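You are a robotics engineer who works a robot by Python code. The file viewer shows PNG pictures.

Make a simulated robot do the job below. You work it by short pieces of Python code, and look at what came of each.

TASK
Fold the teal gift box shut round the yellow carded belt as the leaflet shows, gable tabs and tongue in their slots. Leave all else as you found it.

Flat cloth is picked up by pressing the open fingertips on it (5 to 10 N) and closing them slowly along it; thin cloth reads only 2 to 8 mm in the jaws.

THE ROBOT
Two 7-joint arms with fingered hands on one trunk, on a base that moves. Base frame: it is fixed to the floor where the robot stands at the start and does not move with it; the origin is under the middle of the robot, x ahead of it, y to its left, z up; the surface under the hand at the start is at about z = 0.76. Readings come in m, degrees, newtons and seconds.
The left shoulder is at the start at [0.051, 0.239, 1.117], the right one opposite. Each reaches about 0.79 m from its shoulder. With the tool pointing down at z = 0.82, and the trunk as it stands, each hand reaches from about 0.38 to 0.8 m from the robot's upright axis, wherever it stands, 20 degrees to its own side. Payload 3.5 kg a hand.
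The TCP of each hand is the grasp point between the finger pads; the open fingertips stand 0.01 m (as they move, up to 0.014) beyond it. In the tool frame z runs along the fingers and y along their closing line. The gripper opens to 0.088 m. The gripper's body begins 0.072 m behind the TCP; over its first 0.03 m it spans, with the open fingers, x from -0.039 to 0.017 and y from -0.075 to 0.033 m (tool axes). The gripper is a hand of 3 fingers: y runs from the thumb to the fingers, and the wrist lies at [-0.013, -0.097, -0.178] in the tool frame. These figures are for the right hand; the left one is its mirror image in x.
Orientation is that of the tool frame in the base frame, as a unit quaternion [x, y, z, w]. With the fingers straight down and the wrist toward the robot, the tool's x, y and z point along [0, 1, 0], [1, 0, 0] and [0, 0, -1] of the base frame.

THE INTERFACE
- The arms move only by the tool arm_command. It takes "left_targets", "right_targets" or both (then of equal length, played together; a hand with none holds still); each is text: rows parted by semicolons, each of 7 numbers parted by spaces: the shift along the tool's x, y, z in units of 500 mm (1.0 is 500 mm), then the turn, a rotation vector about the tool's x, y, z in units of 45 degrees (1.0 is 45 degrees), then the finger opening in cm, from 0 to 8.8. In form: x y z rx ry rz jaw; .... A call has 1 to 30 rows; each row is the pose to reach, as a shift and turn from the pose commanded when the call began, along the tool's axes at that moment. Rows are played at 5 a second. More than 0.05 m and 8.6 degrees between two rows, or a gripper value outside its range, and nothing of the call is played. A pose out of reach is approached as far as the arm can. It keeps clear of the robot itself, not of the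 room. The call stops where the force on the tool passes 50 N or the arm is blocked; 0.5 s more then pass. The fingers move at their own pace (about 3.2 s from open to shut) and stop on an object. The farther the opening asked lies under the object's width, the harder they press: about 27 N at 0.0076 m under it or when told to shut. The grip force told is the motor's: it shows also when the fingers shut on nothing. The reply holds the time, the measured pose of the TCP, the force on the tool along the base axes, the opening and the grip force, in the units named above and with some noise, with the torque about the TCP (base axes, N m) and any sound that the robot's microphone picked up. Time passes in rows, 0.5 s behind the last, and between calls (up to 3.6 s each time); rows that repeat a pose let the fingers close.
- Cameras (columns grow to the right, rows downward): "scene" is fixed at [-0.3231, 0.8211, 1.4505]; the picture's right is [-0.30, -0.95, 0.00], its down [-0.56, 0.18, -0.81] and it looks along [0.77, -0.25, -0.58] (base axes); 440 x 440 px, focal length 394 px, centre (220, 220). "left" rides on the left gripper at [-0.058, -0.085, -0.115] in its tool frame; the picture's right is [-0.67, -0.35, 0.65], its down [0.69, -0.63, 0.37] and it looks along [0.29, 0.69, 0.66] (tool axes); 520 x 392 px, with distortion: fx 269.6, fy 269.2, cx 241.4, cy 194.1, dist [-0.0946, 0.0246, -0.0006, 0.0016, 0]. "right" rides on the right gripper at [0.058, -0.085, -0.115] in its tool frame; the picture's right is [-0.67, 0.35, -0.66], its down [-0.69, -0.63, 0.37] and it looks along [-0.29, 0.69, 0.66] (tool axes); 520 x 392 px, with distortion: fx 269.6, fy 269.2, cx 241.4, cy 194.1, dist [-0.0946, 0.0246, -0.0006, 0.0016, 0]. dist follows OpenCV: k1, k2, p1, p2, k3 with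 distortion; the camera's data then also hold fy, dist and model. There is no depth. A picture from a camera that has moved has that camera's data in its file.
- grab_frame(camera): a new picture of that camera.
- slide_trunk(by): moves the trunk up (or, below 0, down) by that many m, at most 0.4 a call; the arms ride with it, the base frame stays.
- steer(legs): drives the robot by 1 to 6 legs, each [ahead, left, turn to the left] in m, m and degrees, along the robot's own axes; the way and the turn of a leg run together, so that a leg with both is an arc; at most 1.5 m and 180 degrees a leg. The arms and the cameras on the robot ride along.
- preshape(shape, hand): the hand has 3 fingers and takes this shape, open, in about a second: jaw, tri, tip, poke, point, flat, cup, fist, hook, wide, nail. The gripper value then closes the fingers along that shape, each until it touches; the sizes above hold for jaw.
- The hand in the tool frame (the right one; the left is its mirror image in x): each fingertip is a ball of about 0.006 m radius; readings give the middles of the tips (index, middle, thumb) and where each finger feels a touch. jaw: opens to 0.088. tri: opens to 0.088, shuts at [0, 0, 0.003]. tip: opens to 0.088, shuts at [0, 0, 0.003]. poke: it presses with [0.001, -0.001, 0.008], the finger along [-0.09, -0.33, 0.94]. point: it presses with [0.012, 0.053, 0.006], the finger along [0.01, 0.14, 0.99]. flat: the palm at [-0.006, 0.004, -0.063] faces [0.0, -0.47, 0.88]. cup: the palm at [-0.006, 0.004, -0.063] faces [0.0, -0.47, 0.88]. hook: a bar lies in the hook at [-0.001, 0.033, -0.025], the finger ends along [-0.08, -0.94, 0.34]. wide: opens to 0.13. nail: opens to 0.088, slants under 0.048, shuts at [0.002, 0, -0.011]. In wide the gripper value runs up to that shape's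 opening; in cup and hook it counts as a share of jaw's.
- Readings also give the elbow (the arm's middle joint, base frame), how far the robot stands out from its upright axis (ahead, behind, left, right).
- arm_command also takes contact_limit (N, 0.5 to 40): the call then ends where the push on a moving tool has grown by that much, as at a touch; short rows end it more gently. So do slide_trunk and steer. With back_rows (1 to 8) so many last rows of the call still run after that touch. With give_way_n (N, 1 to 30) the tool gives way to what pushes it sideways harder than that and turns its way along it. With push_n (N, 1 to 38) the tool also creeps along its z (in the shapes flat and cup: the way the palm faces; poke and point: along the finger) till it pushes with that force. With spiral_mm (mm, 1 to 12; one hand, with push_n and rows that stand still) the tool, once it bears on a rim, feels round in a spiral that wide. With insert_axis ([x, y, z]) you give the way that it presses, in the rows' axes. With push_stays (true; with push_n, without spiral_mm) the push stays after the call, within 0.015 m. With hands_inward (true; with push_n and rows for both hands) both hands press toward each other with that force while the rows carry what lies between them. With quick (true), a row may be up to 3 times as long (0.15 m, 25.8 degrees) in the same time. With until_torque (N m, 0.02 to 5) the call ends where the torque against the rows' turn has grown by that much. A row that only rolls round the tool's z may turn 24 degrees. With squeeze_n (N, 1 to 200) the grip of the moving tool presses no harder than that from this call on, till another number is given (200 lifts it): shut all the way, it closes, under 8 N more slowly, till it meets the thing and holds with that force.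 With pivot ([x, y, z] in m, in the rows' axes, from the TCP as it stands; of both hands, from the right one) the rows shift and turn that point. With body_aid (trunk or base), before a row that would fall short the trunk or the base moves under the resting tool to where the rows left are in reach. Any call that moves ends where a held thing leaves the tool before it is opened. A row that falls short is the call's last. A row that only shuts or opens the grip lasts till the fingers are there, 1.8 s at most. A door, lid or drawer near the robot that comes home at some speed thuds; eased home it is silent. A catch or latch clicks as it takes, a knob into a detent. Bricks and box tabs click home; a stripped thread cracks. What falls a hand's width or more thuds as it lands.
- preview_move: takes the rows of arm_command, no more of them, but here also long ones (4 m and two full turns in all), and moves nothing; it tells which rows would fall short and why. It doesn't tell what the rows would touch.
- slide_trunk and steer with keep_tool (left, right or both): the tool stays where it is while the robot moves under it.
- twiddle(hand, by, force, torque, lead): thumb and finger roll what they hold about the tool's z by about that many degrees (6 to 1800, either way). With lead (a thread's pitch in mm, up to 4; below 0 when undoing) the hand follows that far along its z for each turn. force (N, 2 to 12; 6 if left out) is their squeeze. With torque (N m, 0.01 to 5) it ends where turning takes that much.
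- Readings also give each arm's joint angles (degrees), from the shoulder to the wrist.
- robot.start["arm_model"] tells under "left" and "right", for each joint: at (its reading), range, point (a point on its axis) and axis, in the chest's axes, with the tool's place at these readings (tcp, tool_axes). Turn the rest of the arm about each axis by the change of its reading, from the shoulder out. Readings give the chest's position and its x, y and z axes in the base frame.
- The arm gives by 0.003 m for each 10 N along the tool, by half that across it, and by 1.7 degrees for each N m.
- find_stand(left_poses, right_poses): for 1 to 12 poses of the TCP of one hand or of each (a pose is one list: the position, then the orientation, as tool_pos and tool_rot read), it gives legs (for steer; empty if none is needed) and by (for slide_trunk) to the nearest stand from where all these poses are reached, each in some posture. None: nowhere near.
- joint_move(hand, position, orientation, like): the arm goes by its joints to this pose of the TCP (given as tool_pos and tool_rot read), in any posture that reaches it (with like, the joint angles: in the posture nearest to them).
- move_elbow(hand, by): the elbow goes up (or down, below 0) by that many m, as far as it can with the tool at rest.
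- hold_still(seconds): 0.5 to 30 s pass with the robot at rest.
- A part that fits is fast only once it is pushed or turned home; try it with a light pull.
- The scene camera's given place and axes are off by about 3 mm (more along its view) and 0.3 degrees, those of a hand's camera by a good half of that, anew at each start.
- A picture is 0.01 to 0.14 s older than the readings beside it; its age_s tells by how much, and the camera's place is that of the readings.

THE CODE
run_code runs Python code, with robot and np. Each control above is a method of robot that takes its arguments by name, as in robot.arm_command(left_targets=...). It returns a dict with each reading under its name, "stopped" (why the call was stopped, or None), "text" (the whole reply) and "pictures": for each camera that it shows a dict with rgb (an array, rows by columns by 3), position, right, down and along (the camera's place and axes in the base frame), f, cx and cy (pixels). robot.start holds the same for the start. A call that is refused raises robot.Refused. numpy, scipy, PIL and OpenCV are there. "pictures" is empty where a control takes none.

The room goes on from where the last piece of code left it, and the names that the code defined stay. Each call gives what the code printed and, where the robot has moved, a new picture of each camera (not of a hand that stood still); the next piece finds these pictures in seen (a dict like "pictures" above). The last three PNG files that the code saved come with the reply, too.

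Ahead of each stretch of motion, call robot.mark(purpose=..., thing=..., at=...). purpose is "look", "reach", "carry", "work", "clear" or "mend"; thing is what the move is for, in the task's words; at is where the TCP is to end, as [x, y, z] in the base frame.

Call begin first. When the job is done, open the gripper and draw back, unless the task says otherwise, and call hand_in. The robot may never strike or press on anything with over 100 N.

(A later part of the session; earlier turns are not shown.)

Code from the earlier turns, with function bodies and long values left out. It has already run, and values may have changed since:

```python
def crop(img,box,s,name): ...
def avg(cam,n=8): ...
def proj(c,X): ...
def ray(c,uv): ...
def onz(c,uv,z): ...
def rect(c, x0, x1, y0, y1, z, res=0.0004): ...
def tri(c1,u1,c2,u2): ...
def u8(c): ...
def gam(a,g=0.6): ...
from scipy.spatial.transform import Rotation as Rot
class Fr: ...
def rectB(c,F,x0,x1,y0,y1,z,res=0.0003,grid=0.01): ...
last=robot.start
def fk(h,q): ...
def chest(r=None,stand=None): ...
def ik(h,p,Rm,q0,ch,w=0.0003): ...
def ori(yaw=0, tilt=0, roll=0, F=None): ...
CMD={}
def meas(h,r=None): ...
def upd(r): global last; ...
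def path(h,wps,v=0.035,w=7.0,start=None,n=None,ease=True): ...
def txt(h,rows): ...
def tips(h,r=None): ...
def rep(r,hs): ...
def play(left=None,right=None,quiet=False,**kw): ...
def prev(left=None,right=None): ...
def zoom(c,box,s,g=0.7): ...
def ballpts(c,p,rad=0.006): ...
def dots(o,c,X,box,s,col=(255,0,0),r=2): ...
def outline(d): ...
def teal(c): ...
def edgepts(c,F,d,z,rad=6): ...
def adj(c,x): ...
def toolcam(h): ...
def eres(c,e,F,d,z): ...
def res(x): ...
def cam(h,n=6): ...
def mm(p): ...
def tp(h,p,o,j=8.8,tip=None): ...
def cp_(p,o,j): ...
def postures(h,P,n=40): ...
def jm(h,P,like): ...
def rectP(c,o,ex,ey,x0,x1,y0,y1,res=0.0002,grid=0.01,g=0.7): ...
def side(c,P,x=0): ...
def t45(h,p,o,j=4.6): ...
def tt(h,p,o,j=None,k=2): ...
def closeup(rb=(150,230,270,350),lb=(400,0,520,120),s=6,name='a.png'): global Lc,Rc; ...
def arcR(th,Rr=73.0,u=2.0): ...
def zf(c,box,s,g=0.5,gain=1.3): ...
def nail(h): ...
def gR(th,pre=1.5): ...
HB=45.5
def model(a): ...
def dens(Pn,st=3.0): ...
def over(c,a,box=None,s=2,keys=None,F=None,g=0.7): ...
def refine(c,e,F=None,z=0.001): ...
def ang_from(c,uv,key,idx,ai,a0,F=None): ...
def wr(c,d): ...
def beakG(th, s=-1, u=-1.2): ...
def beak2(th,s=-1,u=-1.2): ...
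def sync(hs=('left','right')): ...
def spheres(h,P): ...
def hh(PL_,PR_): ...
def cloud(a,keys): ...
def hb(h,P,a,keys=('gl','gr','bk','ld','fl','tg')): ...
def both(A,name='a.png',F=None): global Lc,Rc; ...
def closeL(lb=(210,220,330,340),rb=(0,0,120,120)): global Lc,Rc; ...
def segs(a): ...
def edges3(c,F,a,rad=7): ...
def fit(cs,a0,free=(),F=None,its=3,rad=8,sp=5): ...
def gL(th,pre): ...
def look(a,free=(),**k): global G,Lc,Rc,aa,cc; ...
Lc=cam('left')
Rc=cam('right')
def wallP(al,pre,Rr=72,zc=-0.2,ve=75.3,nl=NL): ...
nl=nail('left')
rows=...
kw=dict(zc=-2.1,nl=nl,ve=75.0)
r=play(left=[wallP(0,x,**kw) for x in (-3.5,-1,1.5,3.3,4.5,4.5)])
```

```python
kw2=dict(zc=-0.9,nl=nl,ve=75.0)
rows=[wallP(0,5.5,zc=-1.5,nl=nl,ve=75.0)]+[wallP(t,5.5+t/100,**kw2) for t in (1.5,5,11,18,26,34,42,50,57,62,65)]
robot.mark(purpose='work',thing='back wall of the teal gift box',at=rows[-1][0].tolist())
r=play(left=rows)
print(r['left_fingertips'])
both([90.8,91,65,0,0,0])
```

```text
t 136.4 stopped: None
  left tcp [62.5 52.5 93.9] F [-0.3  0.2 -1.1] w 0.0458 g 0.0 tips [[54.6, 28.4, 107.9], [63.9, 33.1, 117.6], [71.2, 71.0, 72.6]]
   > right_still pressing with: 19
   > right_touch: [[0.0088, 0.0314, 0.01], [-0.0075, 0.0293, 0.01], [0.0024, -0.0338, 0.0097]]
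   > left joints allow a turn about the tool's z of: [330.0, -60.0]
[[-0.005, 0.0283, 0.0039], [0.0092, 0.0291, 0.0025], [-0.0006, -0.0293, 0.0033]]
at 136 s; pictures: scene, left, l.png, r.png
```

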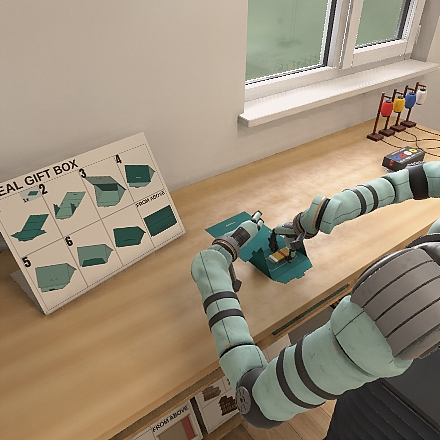

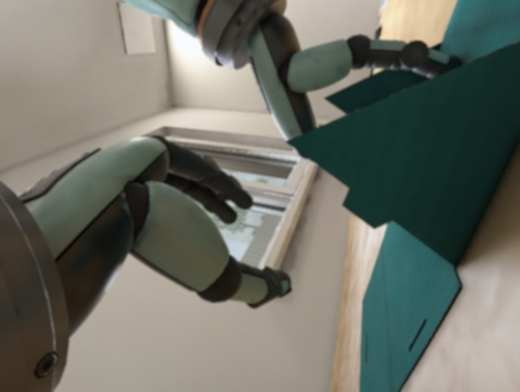

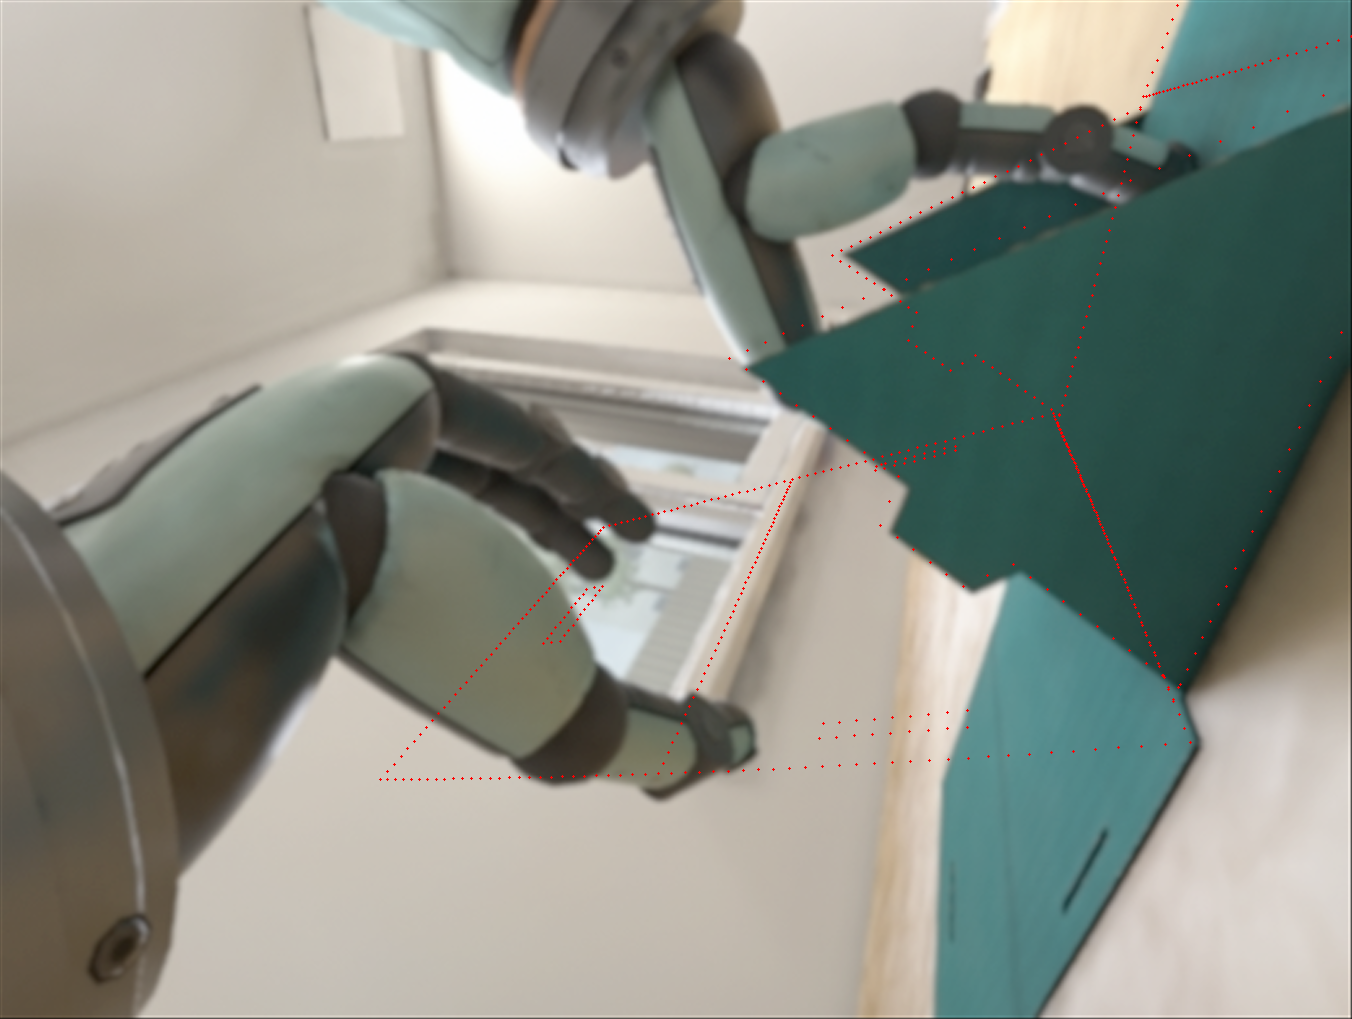

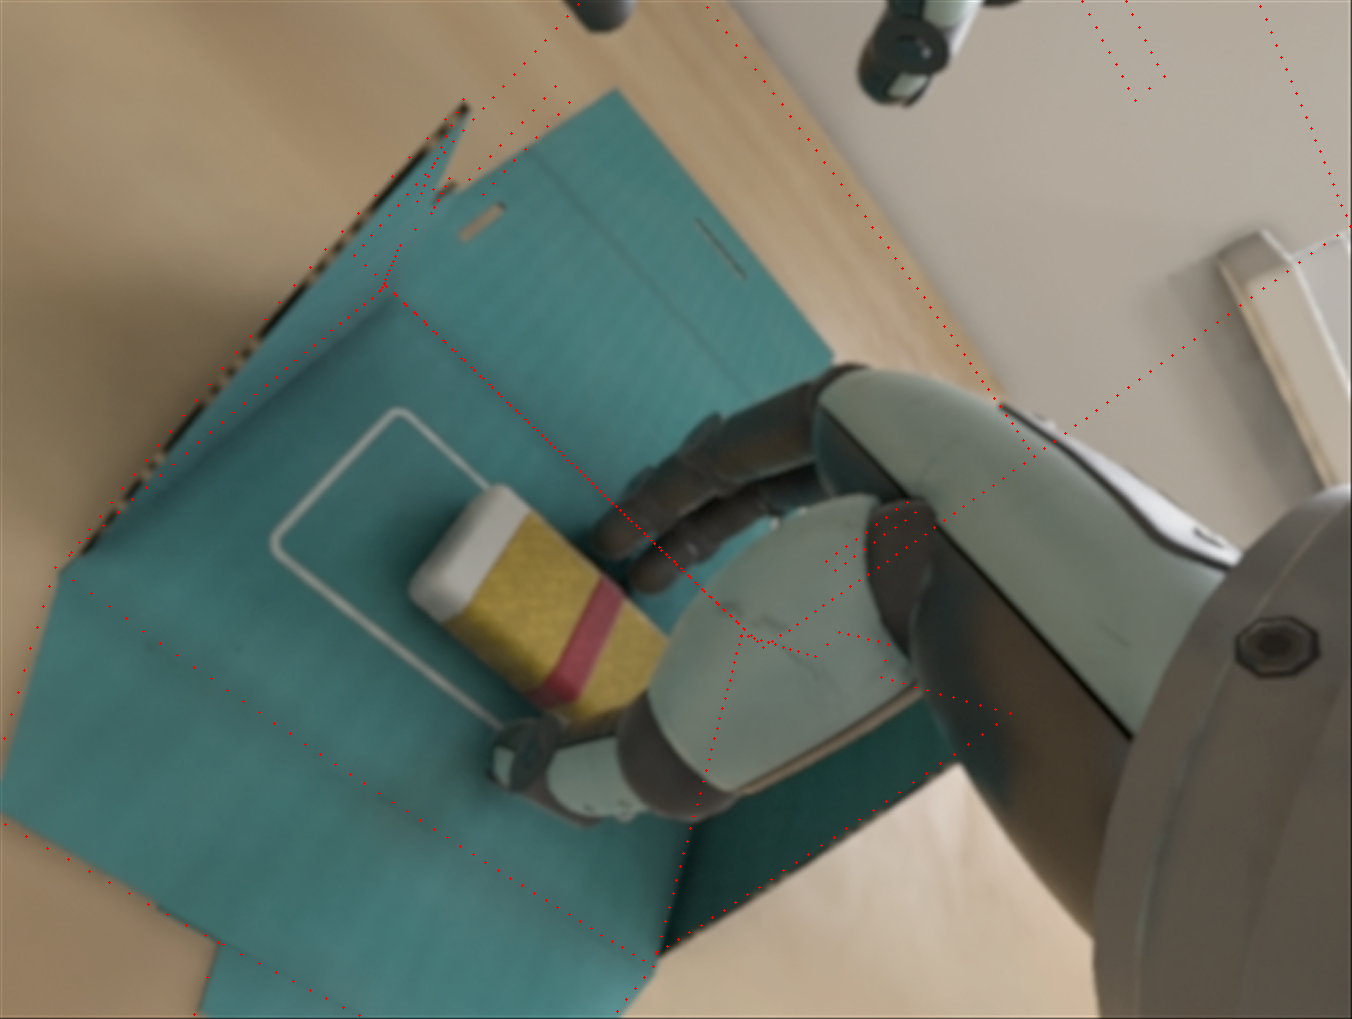

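```python
G,aa,cc=fit([Lc,Rc],[90.8,91,0,0,0,0],(0,1,2)); B=G
sync()
A0=[90.3,90.3,0,0,0,0]
PT=np.array([-0.012,0.052,0.0])
OW=(-25,0,-57)
def pt(p,o=OW,j=8.8): return tp('left',p,o,j,PT)
Lpre=pt((125,105,45)); Lin0=pt((125,88,9)); Lin=pt((125,64,9))
rowsL=path('left',[(mm((85,95,95)),CMD['left'][1],4.6),(Lpre[0],Lpre[1],4.6)],v=0.025,w=7)
prev(left=rowsL+[Lin0,Lin]+[pt((HB+78*np.cos(t)+7*np.sin(t),58,78*np.sin(t)-7*np.cos(t))) for t in np.radians([30,60,90,120])])
rowsR=path('right',[cp_((0,-13,45),(0,0,0),4.6),cp_((0,10,100),(40,0,0),4.0),cp_((-2,62,100),(85,0,0),2.6),cp_((-2,66,80),(90,0,0),2.6),cp_((-2,66,54),(90,0,0),2.6)],v=0.025,w=7)
prev(right=rowsR)
print(len(rowsL),len(rowsR))
for a,b in list(zip(rowsL+[rowsL[-1]]*20,rowsR))[::2]: print(hh(a,b),hb('right',b,A0,['gl','gr']),hb('left',a,A0,['gl']))
print(hh(Lin,rowsR[-1]),hb('left',Lin,A0,['gl']))
q=np.array(last['left_joint angles'])
for P in rowsL[::3]+[Lin]:
    q,e,pts=ik('left',P[0],P[1],q,chest()); print(q.round(0),round(e,3),B.l(pts[3]),B.l(pts[5]))
q=np.array(last['right_joint angles'])
for P in rowsR[::3]+[rowsR[-1]]:
    q,e,pts=ik('right',P[0],P[1],q,chest()); print(q.round(0),round(e,3),B.l(pts[3]),B.l(pts[5]))
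```

```text
shift [ 0.8  -1.29 -0.52] angles [90.7 91.   0.3  0.   0.   0. ] n [118, 245] cam [-1.75 -0.59  0.13 -0.01  0.01 -0.09  0.17 -0.35  0.14  0.11  0.07  0.06] rms 0.31
every row is in reach
left fingertips at the last pose, as now bent (base frame): [[0.342, 0.504, 0.823], [0.343, 0.513, 0.811], [0.283, 0.512, 0.82]]
every row is in reach
right fingertips at the last pose, as now bent (base frame): [[0.333, 0.529, 0.806], [0.346, 0.534, 0.806], [0.359, 0.476, 0.807]]
20 18
(41, (13, 24)) {'gl': (61, 25), 'gr': (31, 43), 'tab': (11, 12)} {'gl': (52, 22), 'tab': (31, 51)}
(64, (17, 24)) {'gl': (63, 13), 'gr': (42, 30), 'tab': (48, 12)} {'gl': (71, 20), 'tab': (35, 51)}
(63, (14, 18)) {'gl': (55, 12), 'gr': (50, 0), 'tab': (72, 12)} {'gl': (82, 12), 'tab': (54, 51)}
(64, (17, 18)) {'gl': (44, 12), 'gr': (56, 0), 'tab': (87, 12)} {'gl': (83, 0), 'tab': (62, 0)}
(71, (16, 36)) {'gl': (33, 12), 'gr': (62, 0), 'tab': (91, 12)} {'gl': (83, 0), 'tab': (58, 0)}
(74, (16, 36)) {'gl': (19, 12), 'gr': (73, 1), 'tab': (91, 12)} {'gl': (82, 0), 'tab': (54, 0)}
(84, (20, 36)) {'gl': (15, 12), 'gr': (87, 2), 'tab': (91, 12)} {'gl': (80, 0), 'tab': (49, 0)}
(83, (0, 32)) {'gl': (20, 12), 'gr': (100, 2), 'tab': (91, 12)} {'gl': (78, 0), 'tab': (43, 0)}
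(63, (0, 32)) {'gl': (12, 0), 'gr': (93, 48), 'tab': (53, 12)} {'gl': (76, 0), 'tab': (36, 0)}
(53, (0, 30)) {'gl': (39, 0), 'tab': (-17, 30)}
[  28.   22.  -11.   88.  125.  -58. -100.] 0.0 [-0.2875  0.3333  0.0929] [-0.0134  0.2506  0.1175]
[ 30.  27. -11.  84. 128. -58. -91.] 0.0 [-0.2731  0.3544  0.1086] [0.0048 0.2838 0.1264]
[ 33.  33. -16.  84. 126. -52. -70.] 0.0 [-0.262   0.3792  0.1284] [0.0114 0.2915 0.1403]
[ 36.  39. -23.  82. 126. -48. -50.] 0.0 [-0.2476  0.3979  0.1515] [0.0217 0.2977 0.1485]
[ 41.  43. -30.  79. 129. -48. -31.] 0.0 [-0.2324  0.4074  0.1723] [0.0344 0.3034 0.149 ]
[ 45.  45. -36.  73. 133. -51. -14.] 0.0 [-0.2185  0.4076  0.1866] [0.0474 0.309  0.1405]
[ 48.  44. -41.  66. 139. -57.  -1.] 0.0 [-0.2076  0.4011  0.1927] [0.0577 0.3145 0.1239]
[ 48.  37. -43.  60. 137. -54.  -3.] 0.0 [-0.1988  0.3658  0.1737] [0.0588 0.2743 0.0852]
[  65.   28.  -70.  102.   56. -105.  118.] 0.0 [-0.1603 -0.3036  0.2079] [-0.0973 -0.0234  0.1977]
[ 69.  33. -67. 109.  62. -99. 103.] 0.0 [-0.1501 -0.3234  0.2382] [-0.0926 -0.042   0.2479]
[ 71.  36. -64. 109.  66. -85.  77.] 0.0 [-0.1469 -0.3359  0.2559] [-0.0757 -0.0582  0.2747]
[ 71.  36. -62. 104.  74. -74.  48.] 0.0 [-0.1454 -0.3328  0.2568] [-0.0508 -0.0622  0.2777]
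[ 72.  31. -59.  95.  88. -71.  19.] 0.0 [-0.1399 -0.309   0.2512] [-0.0209 -0.0488  0.2778]
[ 71.  24. -56.  82. 101. -75.  -8.] 0.0 [-0.1394 -0.2751  0.236 ] [ 0.0106 -0.031   0.2575]
[ 69.  22. -57.  80.  99. -73. -11.] 0.0 [-0.1456 -0.272   0.2226] [ 0.0106 -0.031   0.2318]
at 136 s; pictures: scene
```

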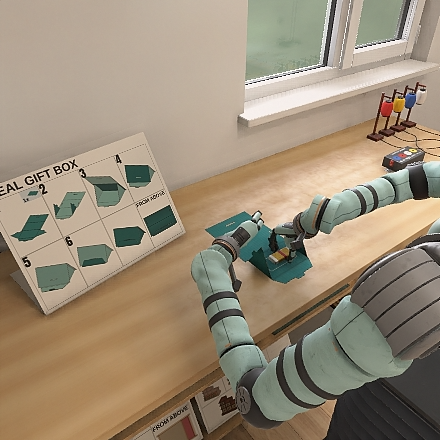

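```python
PT=np.array([0.009,0.0499,0.0035]); OW=(-22,0,-56)
def pt(p,o=None,j=8.8): return tp('left',p,o or OW,j,PT)
rowsL=path('left',[(mm((85,95,95)),CMD['left'][1],6),pt((122,112,50)),pt((124,102,11))],v=0.025,w=7)
rowsR=path('right',[cp_((0,-13,45),(0,0,0),4.6),cp_((0,10,100),(40,0,0),4.0),cp_((-1,62,100),(85,0,0),2.2),cp_((-1,66,80),(90,0,0),2.2),cp_((-1,66,54),(90,0,0),2.2)],v=0.025,w=7,n=len(rowsL))
print(hb('left',rowsL[-1],A0,['gl','bk']))
robot.mark(purpose='mend',thing='back wall of the teal gift box (tip the box by its left gable to get under it)',at=rowsR[-1][0].tolist())
r=play(left=rowsL,right=rowsR)
for h in ('left','right'): print(r[h+'_fingertips'],r[h+'_joint angles'],B.l(r[h+'_elbow']))
look(A0,(0,1))
```

```text
{'gl': (64, 0), 'bk': (23, 30), 'tab': (5, 30)}
t 141.6 stopped: None
  left tcp [ 78.7 121.1  19.6] F [0.1 0.5 0.4] w 0.0863 g 0.2 tips [[123.2, 98.8, 22.7], [125.6, 103.8, 10.5], [31.9, 138.9, 19.5]]
  right tcp [ 0.2 65.4 51.1] F [-0.6 -0.4 -0.7] w 0.0233 g 0.1 tips [[-4.9, 82.1, 48.3], [8.9, 82.2, 47.4], [0.2, 47.6, 48.8]]
   > left joints allow a turn about the tool's z of: [40.0, -120.0]
   > right joints allow a turn about the tool's z of: [140.0, -70.0]
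[[-0.0049, 0.0496, 0.0013], [0.0083, 0.05, 0.0035], [-0.0003, -0.05, 0.0012]] [46.8, 45.0, -45.0, 70.4, 135.7, -48.8, 1.9] [-0.2096  0.4034  0.1918]
[[0.0051, 0.0167, 0.0028], [-0.0087, 0.0168, 0.0037], [0.0001, -0.0178, 0.0023]] [72.0, 25.0, -62.4, 81.1, 101.8, -67.9, -12.3] [-0.1397 -0.2776  0.2416]
shift [ 0.61  0.82 -0.09] angles [91.2 92.3  0.   0.   0.   0. ] n [233, 133] cam [ 0.21 -0.1   0.17  0.02 -0.   -0.06 -0.03 -0.11  0.29  0.   -0.01  0.06] rms 0.14
at 142 s; pictures: scene, right, left, l.png, r.png
```

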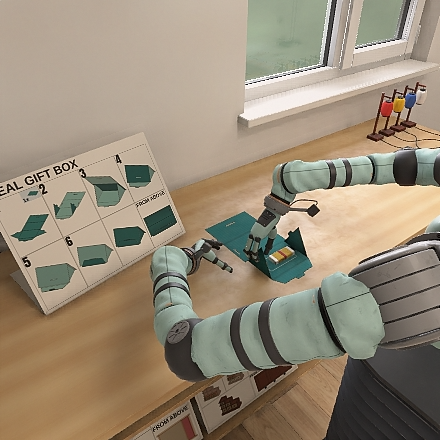

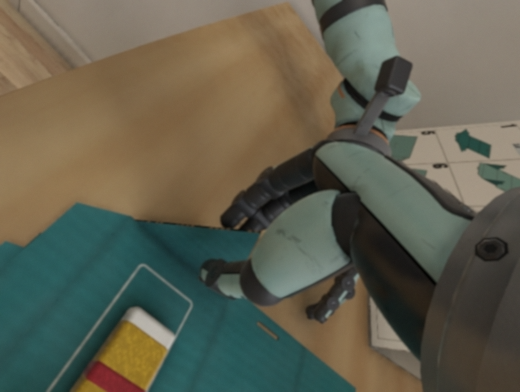

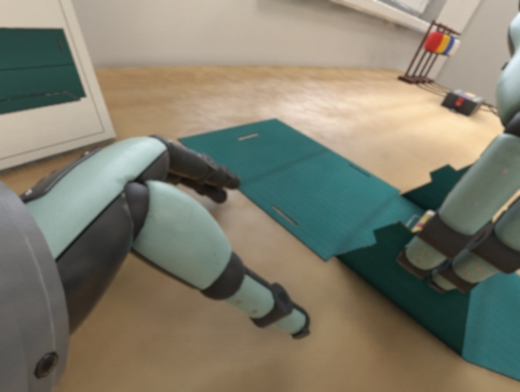

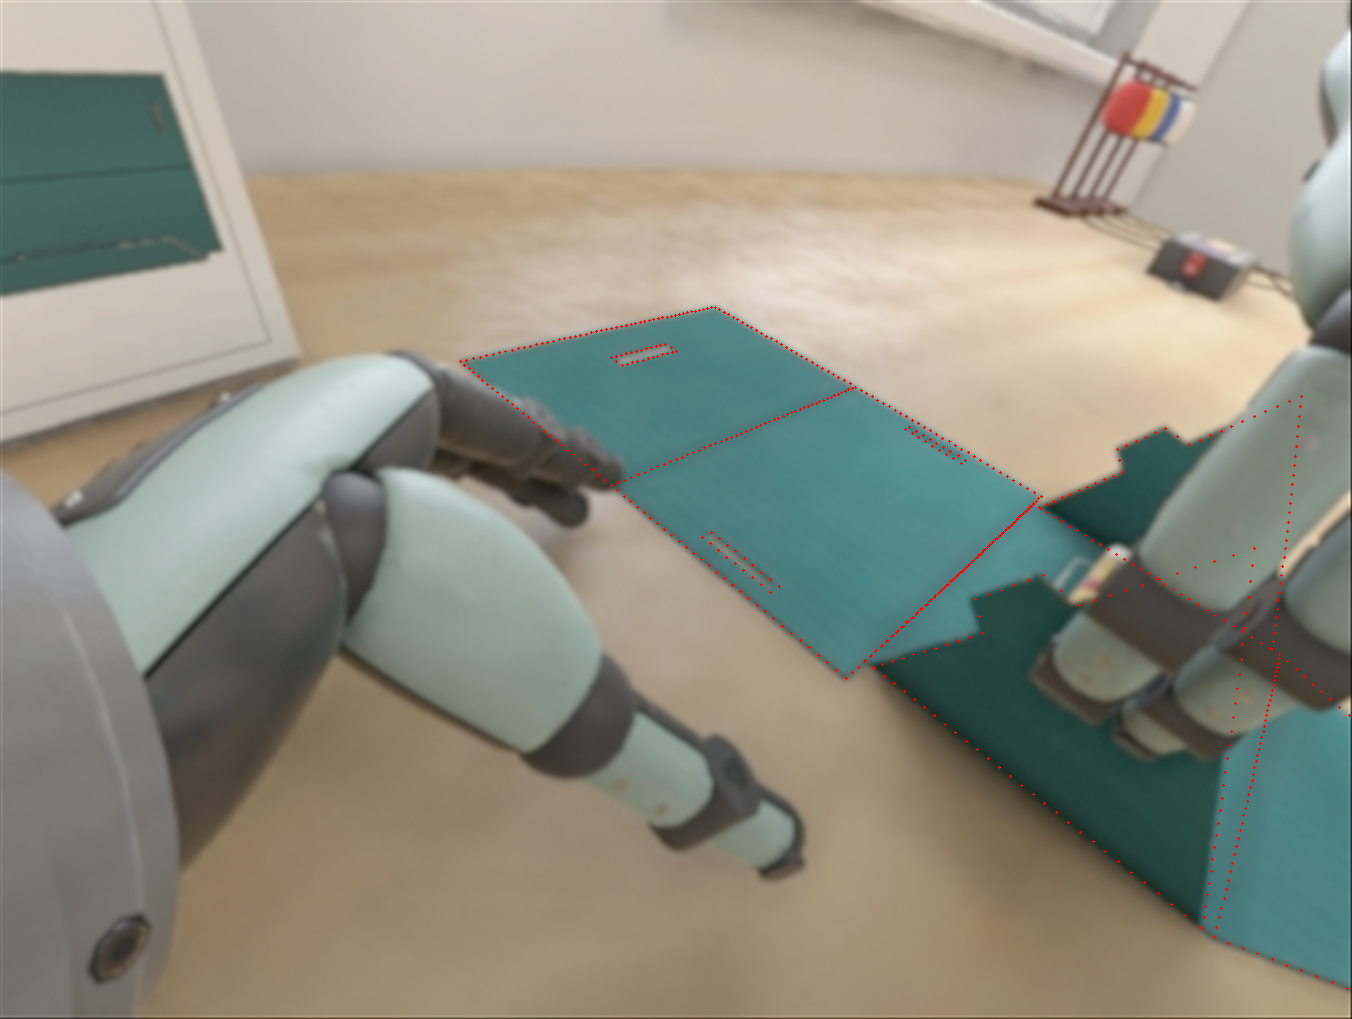

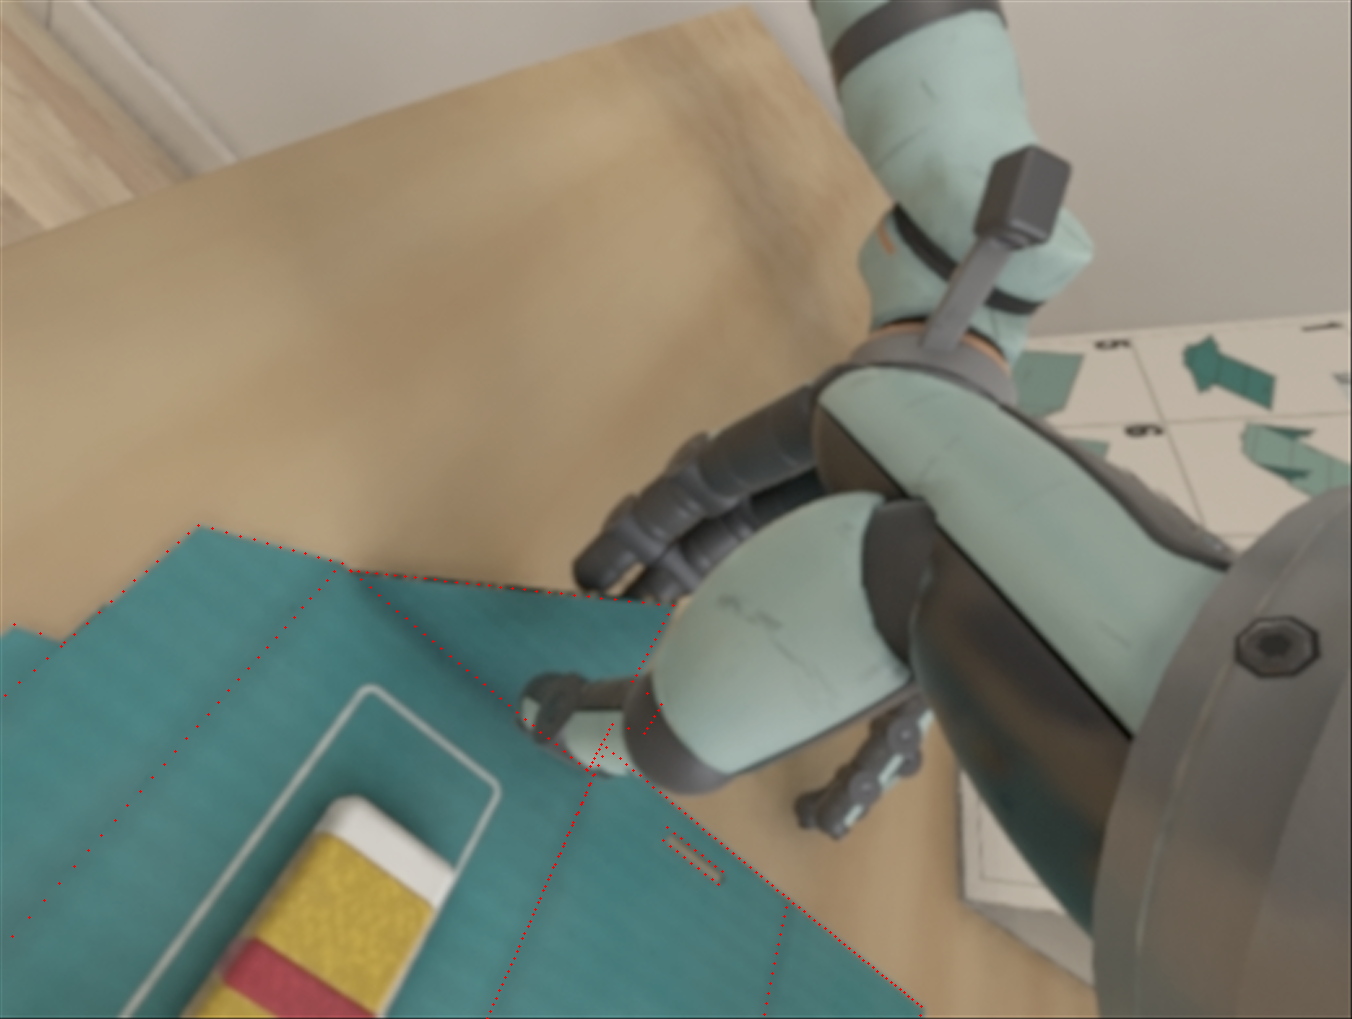

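```python
B=G
p,Q=CMD['right']; p=p+B.R@[0,0.001,0.002]
r=play(right=[(p,Q,0.0)]*4,squeeze_n=8)
PIN=(p,Q)
def tipP(a):
    Rx=B.R@Rot.from_euler('x',a,degrees=True).as_matrix()@B.R.T; o=mm((0,-72,0))
    return (o+Rx@(PIN[0]-o),Rx@PIN[1],0.0)
r=play(right=path('right',[tipP(7.5),tipP(15)],n=8))
both(A0)
```

```text
t 142.9 stopped: None
  right tcp [-1.8 66.8 53. ] F [ 0.7 -0.2 -0.1] w 0.0 g 2.8 tips [[-6.4, 69.7, 49.2], [7.6, 69.9, 49.2], [-2.0, 58.7, 50.4]]
   > left_mean force: [-0.2, -0.02, 0.23]
   > right_mean force: [0.08, 0.0, 0.05]
   > right_touch: [[0.0055, -0.0018, 0.0032], [-0.0092, -0.0016, 0.0041], [-0.0004, -0.0035, 0.0025]]
   > right joints allow a turn about the tool's z of: [140.0, -70.0]
t 144.8 stopped: None
  right tcp [-0.9 46.8 85.5] F [ 0.1  0.1 -0.3] w 0.0 g 7.7 tips [[-6.3, 49.1, 83.5], [8.4, 49.2, 83.3], [-0.8, 39.5, 81.6]]
   > right_touch: [[0.0054, -0.0016, 0.0032], [-0.0094, -0.0024, 0.0027], [0.0006, -0.0035, 0.0027]]
   > right joints allow a turn about the tool's z of: [130.0, -210.0]
at 145 s; pictures: scene, right, l.png, r.png
```

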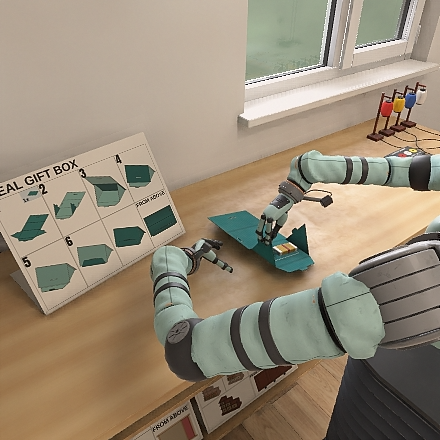

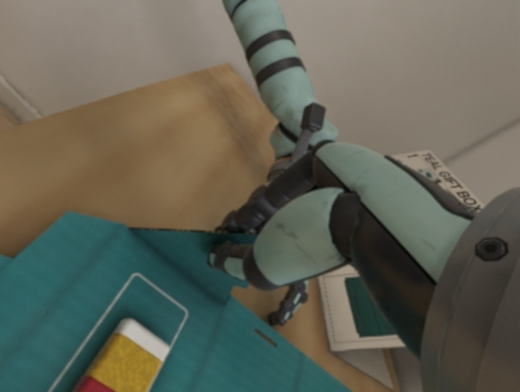

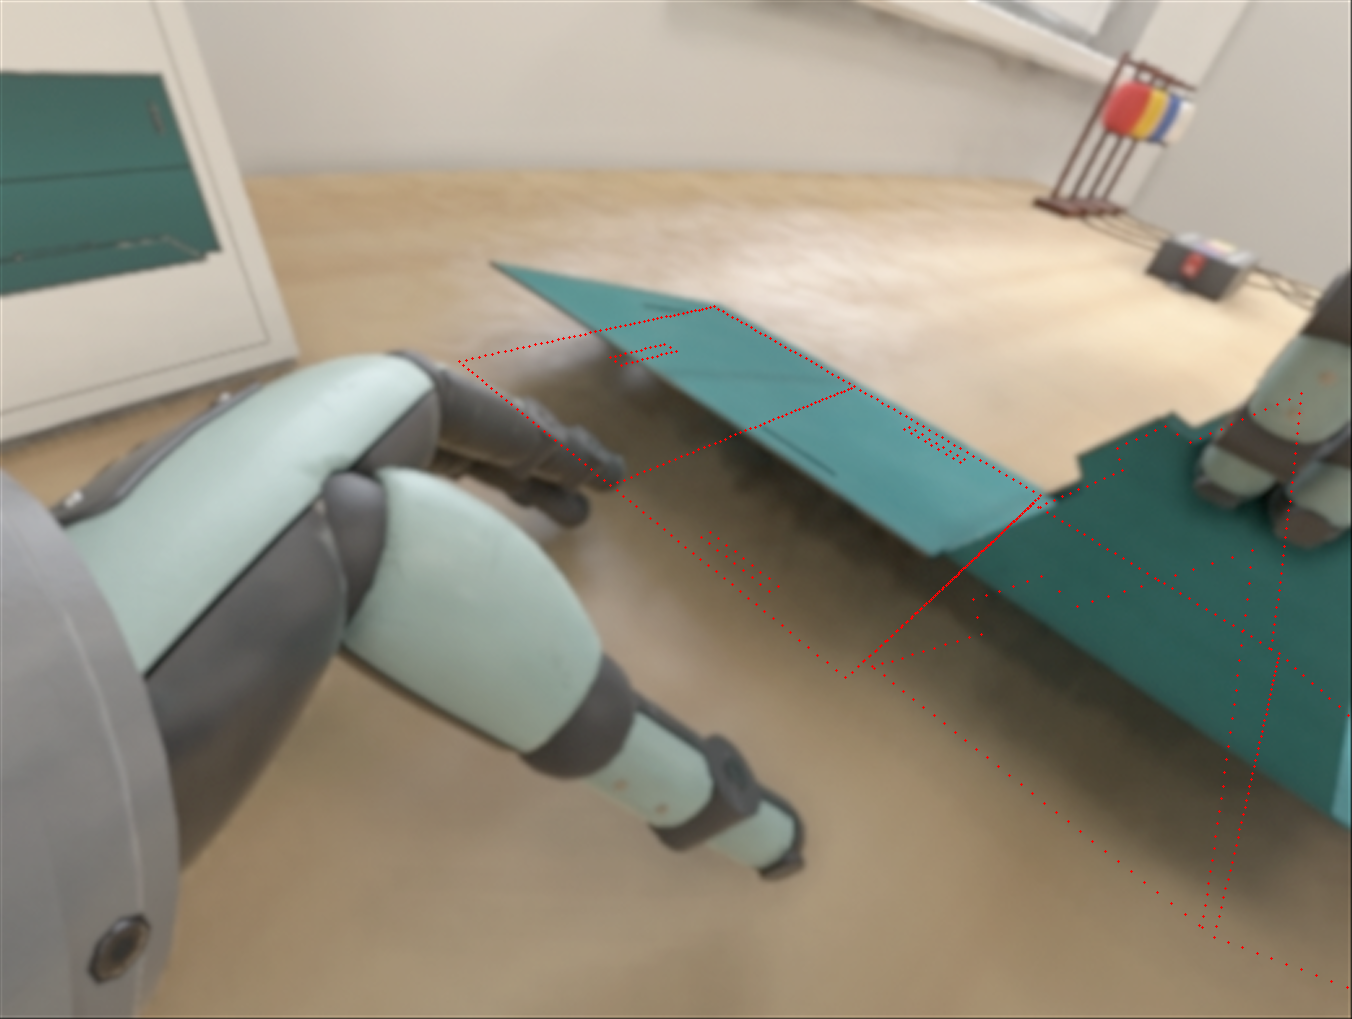

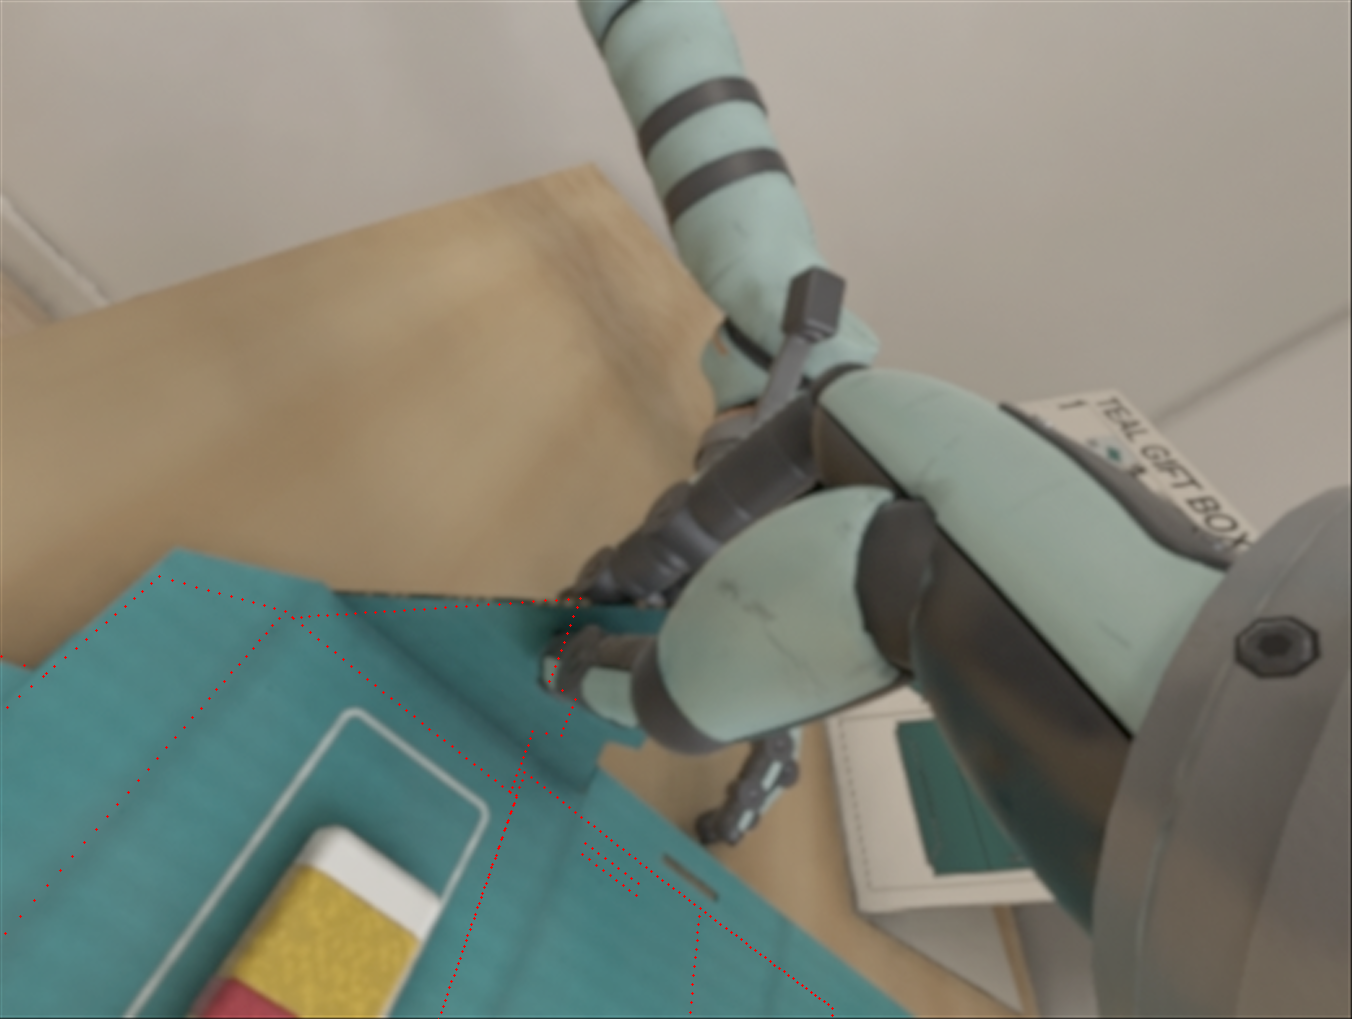

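```python
robot.mark(purpose='reach',thing='back wall of the teal gift box',at=pt((115,64,10))[0].tolist())
r=play(left=path('left',[pt((115,64,10))],v=0.01))
robot.mark(purpose='carry',thing='teal gift box (set its floor down)',at=PIN[0].tolist())
rows=path('right',[tipP(7.5),tipP(0)],n=7)
r=play(right=rows+[(PIN[0],PIN[1],2.2)]*3)
look([90.8,91,28,0,0,0],(0,1,2,3),its=6,rad=14)
```

```text
t 146.3 stopped: None
  left tcp [68.8 80.9 19.6] F [-0.1  1.3  0.4] w 0.0863 g 0.1 tips [[113.3, 58.7, 22.6], [115.7, 63.7, 10.4], [22.1, 98.7, 19.5]]
   > right_touch: [[0.0055, -0.0017, 0.0031], [-0.0095, -0.0023, 0.0026], [-0.0003, -0.0047, 0.0023]]
   > left joints allow a turn about the tool's z of: [50.0, -130.0]
t 149.4 stopped: None
  right tcp [-1.1 66.  52.4] F [-0.2 -0.   0.4] w 0.0228 g 0.1 tips [[-6.3, 82.4, 49.3], [7.6, 83.0, 49.0], [-1.1, 48.7, 50.2]]
   > left_mean force: [0.02, -0.09, -0.38]
   > right_mean force: [0.19, -0.2, -0.16]
   > right joints allow a turn about the tool's z of: [140.0, -70.0]
shift [-7.74 -8.79 -5.88] angles [82.7 91.   0.  -0.5  0.   0. ] n [192, 120] cam [ 0.   -0.28  0.25  0.05 -0.03  0.01 -0.26 -0.14  0.74  0.03 -0.01  0.03] rms 0.22
at 149 s; pictures: scene, right, left, l.png, r.png
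```

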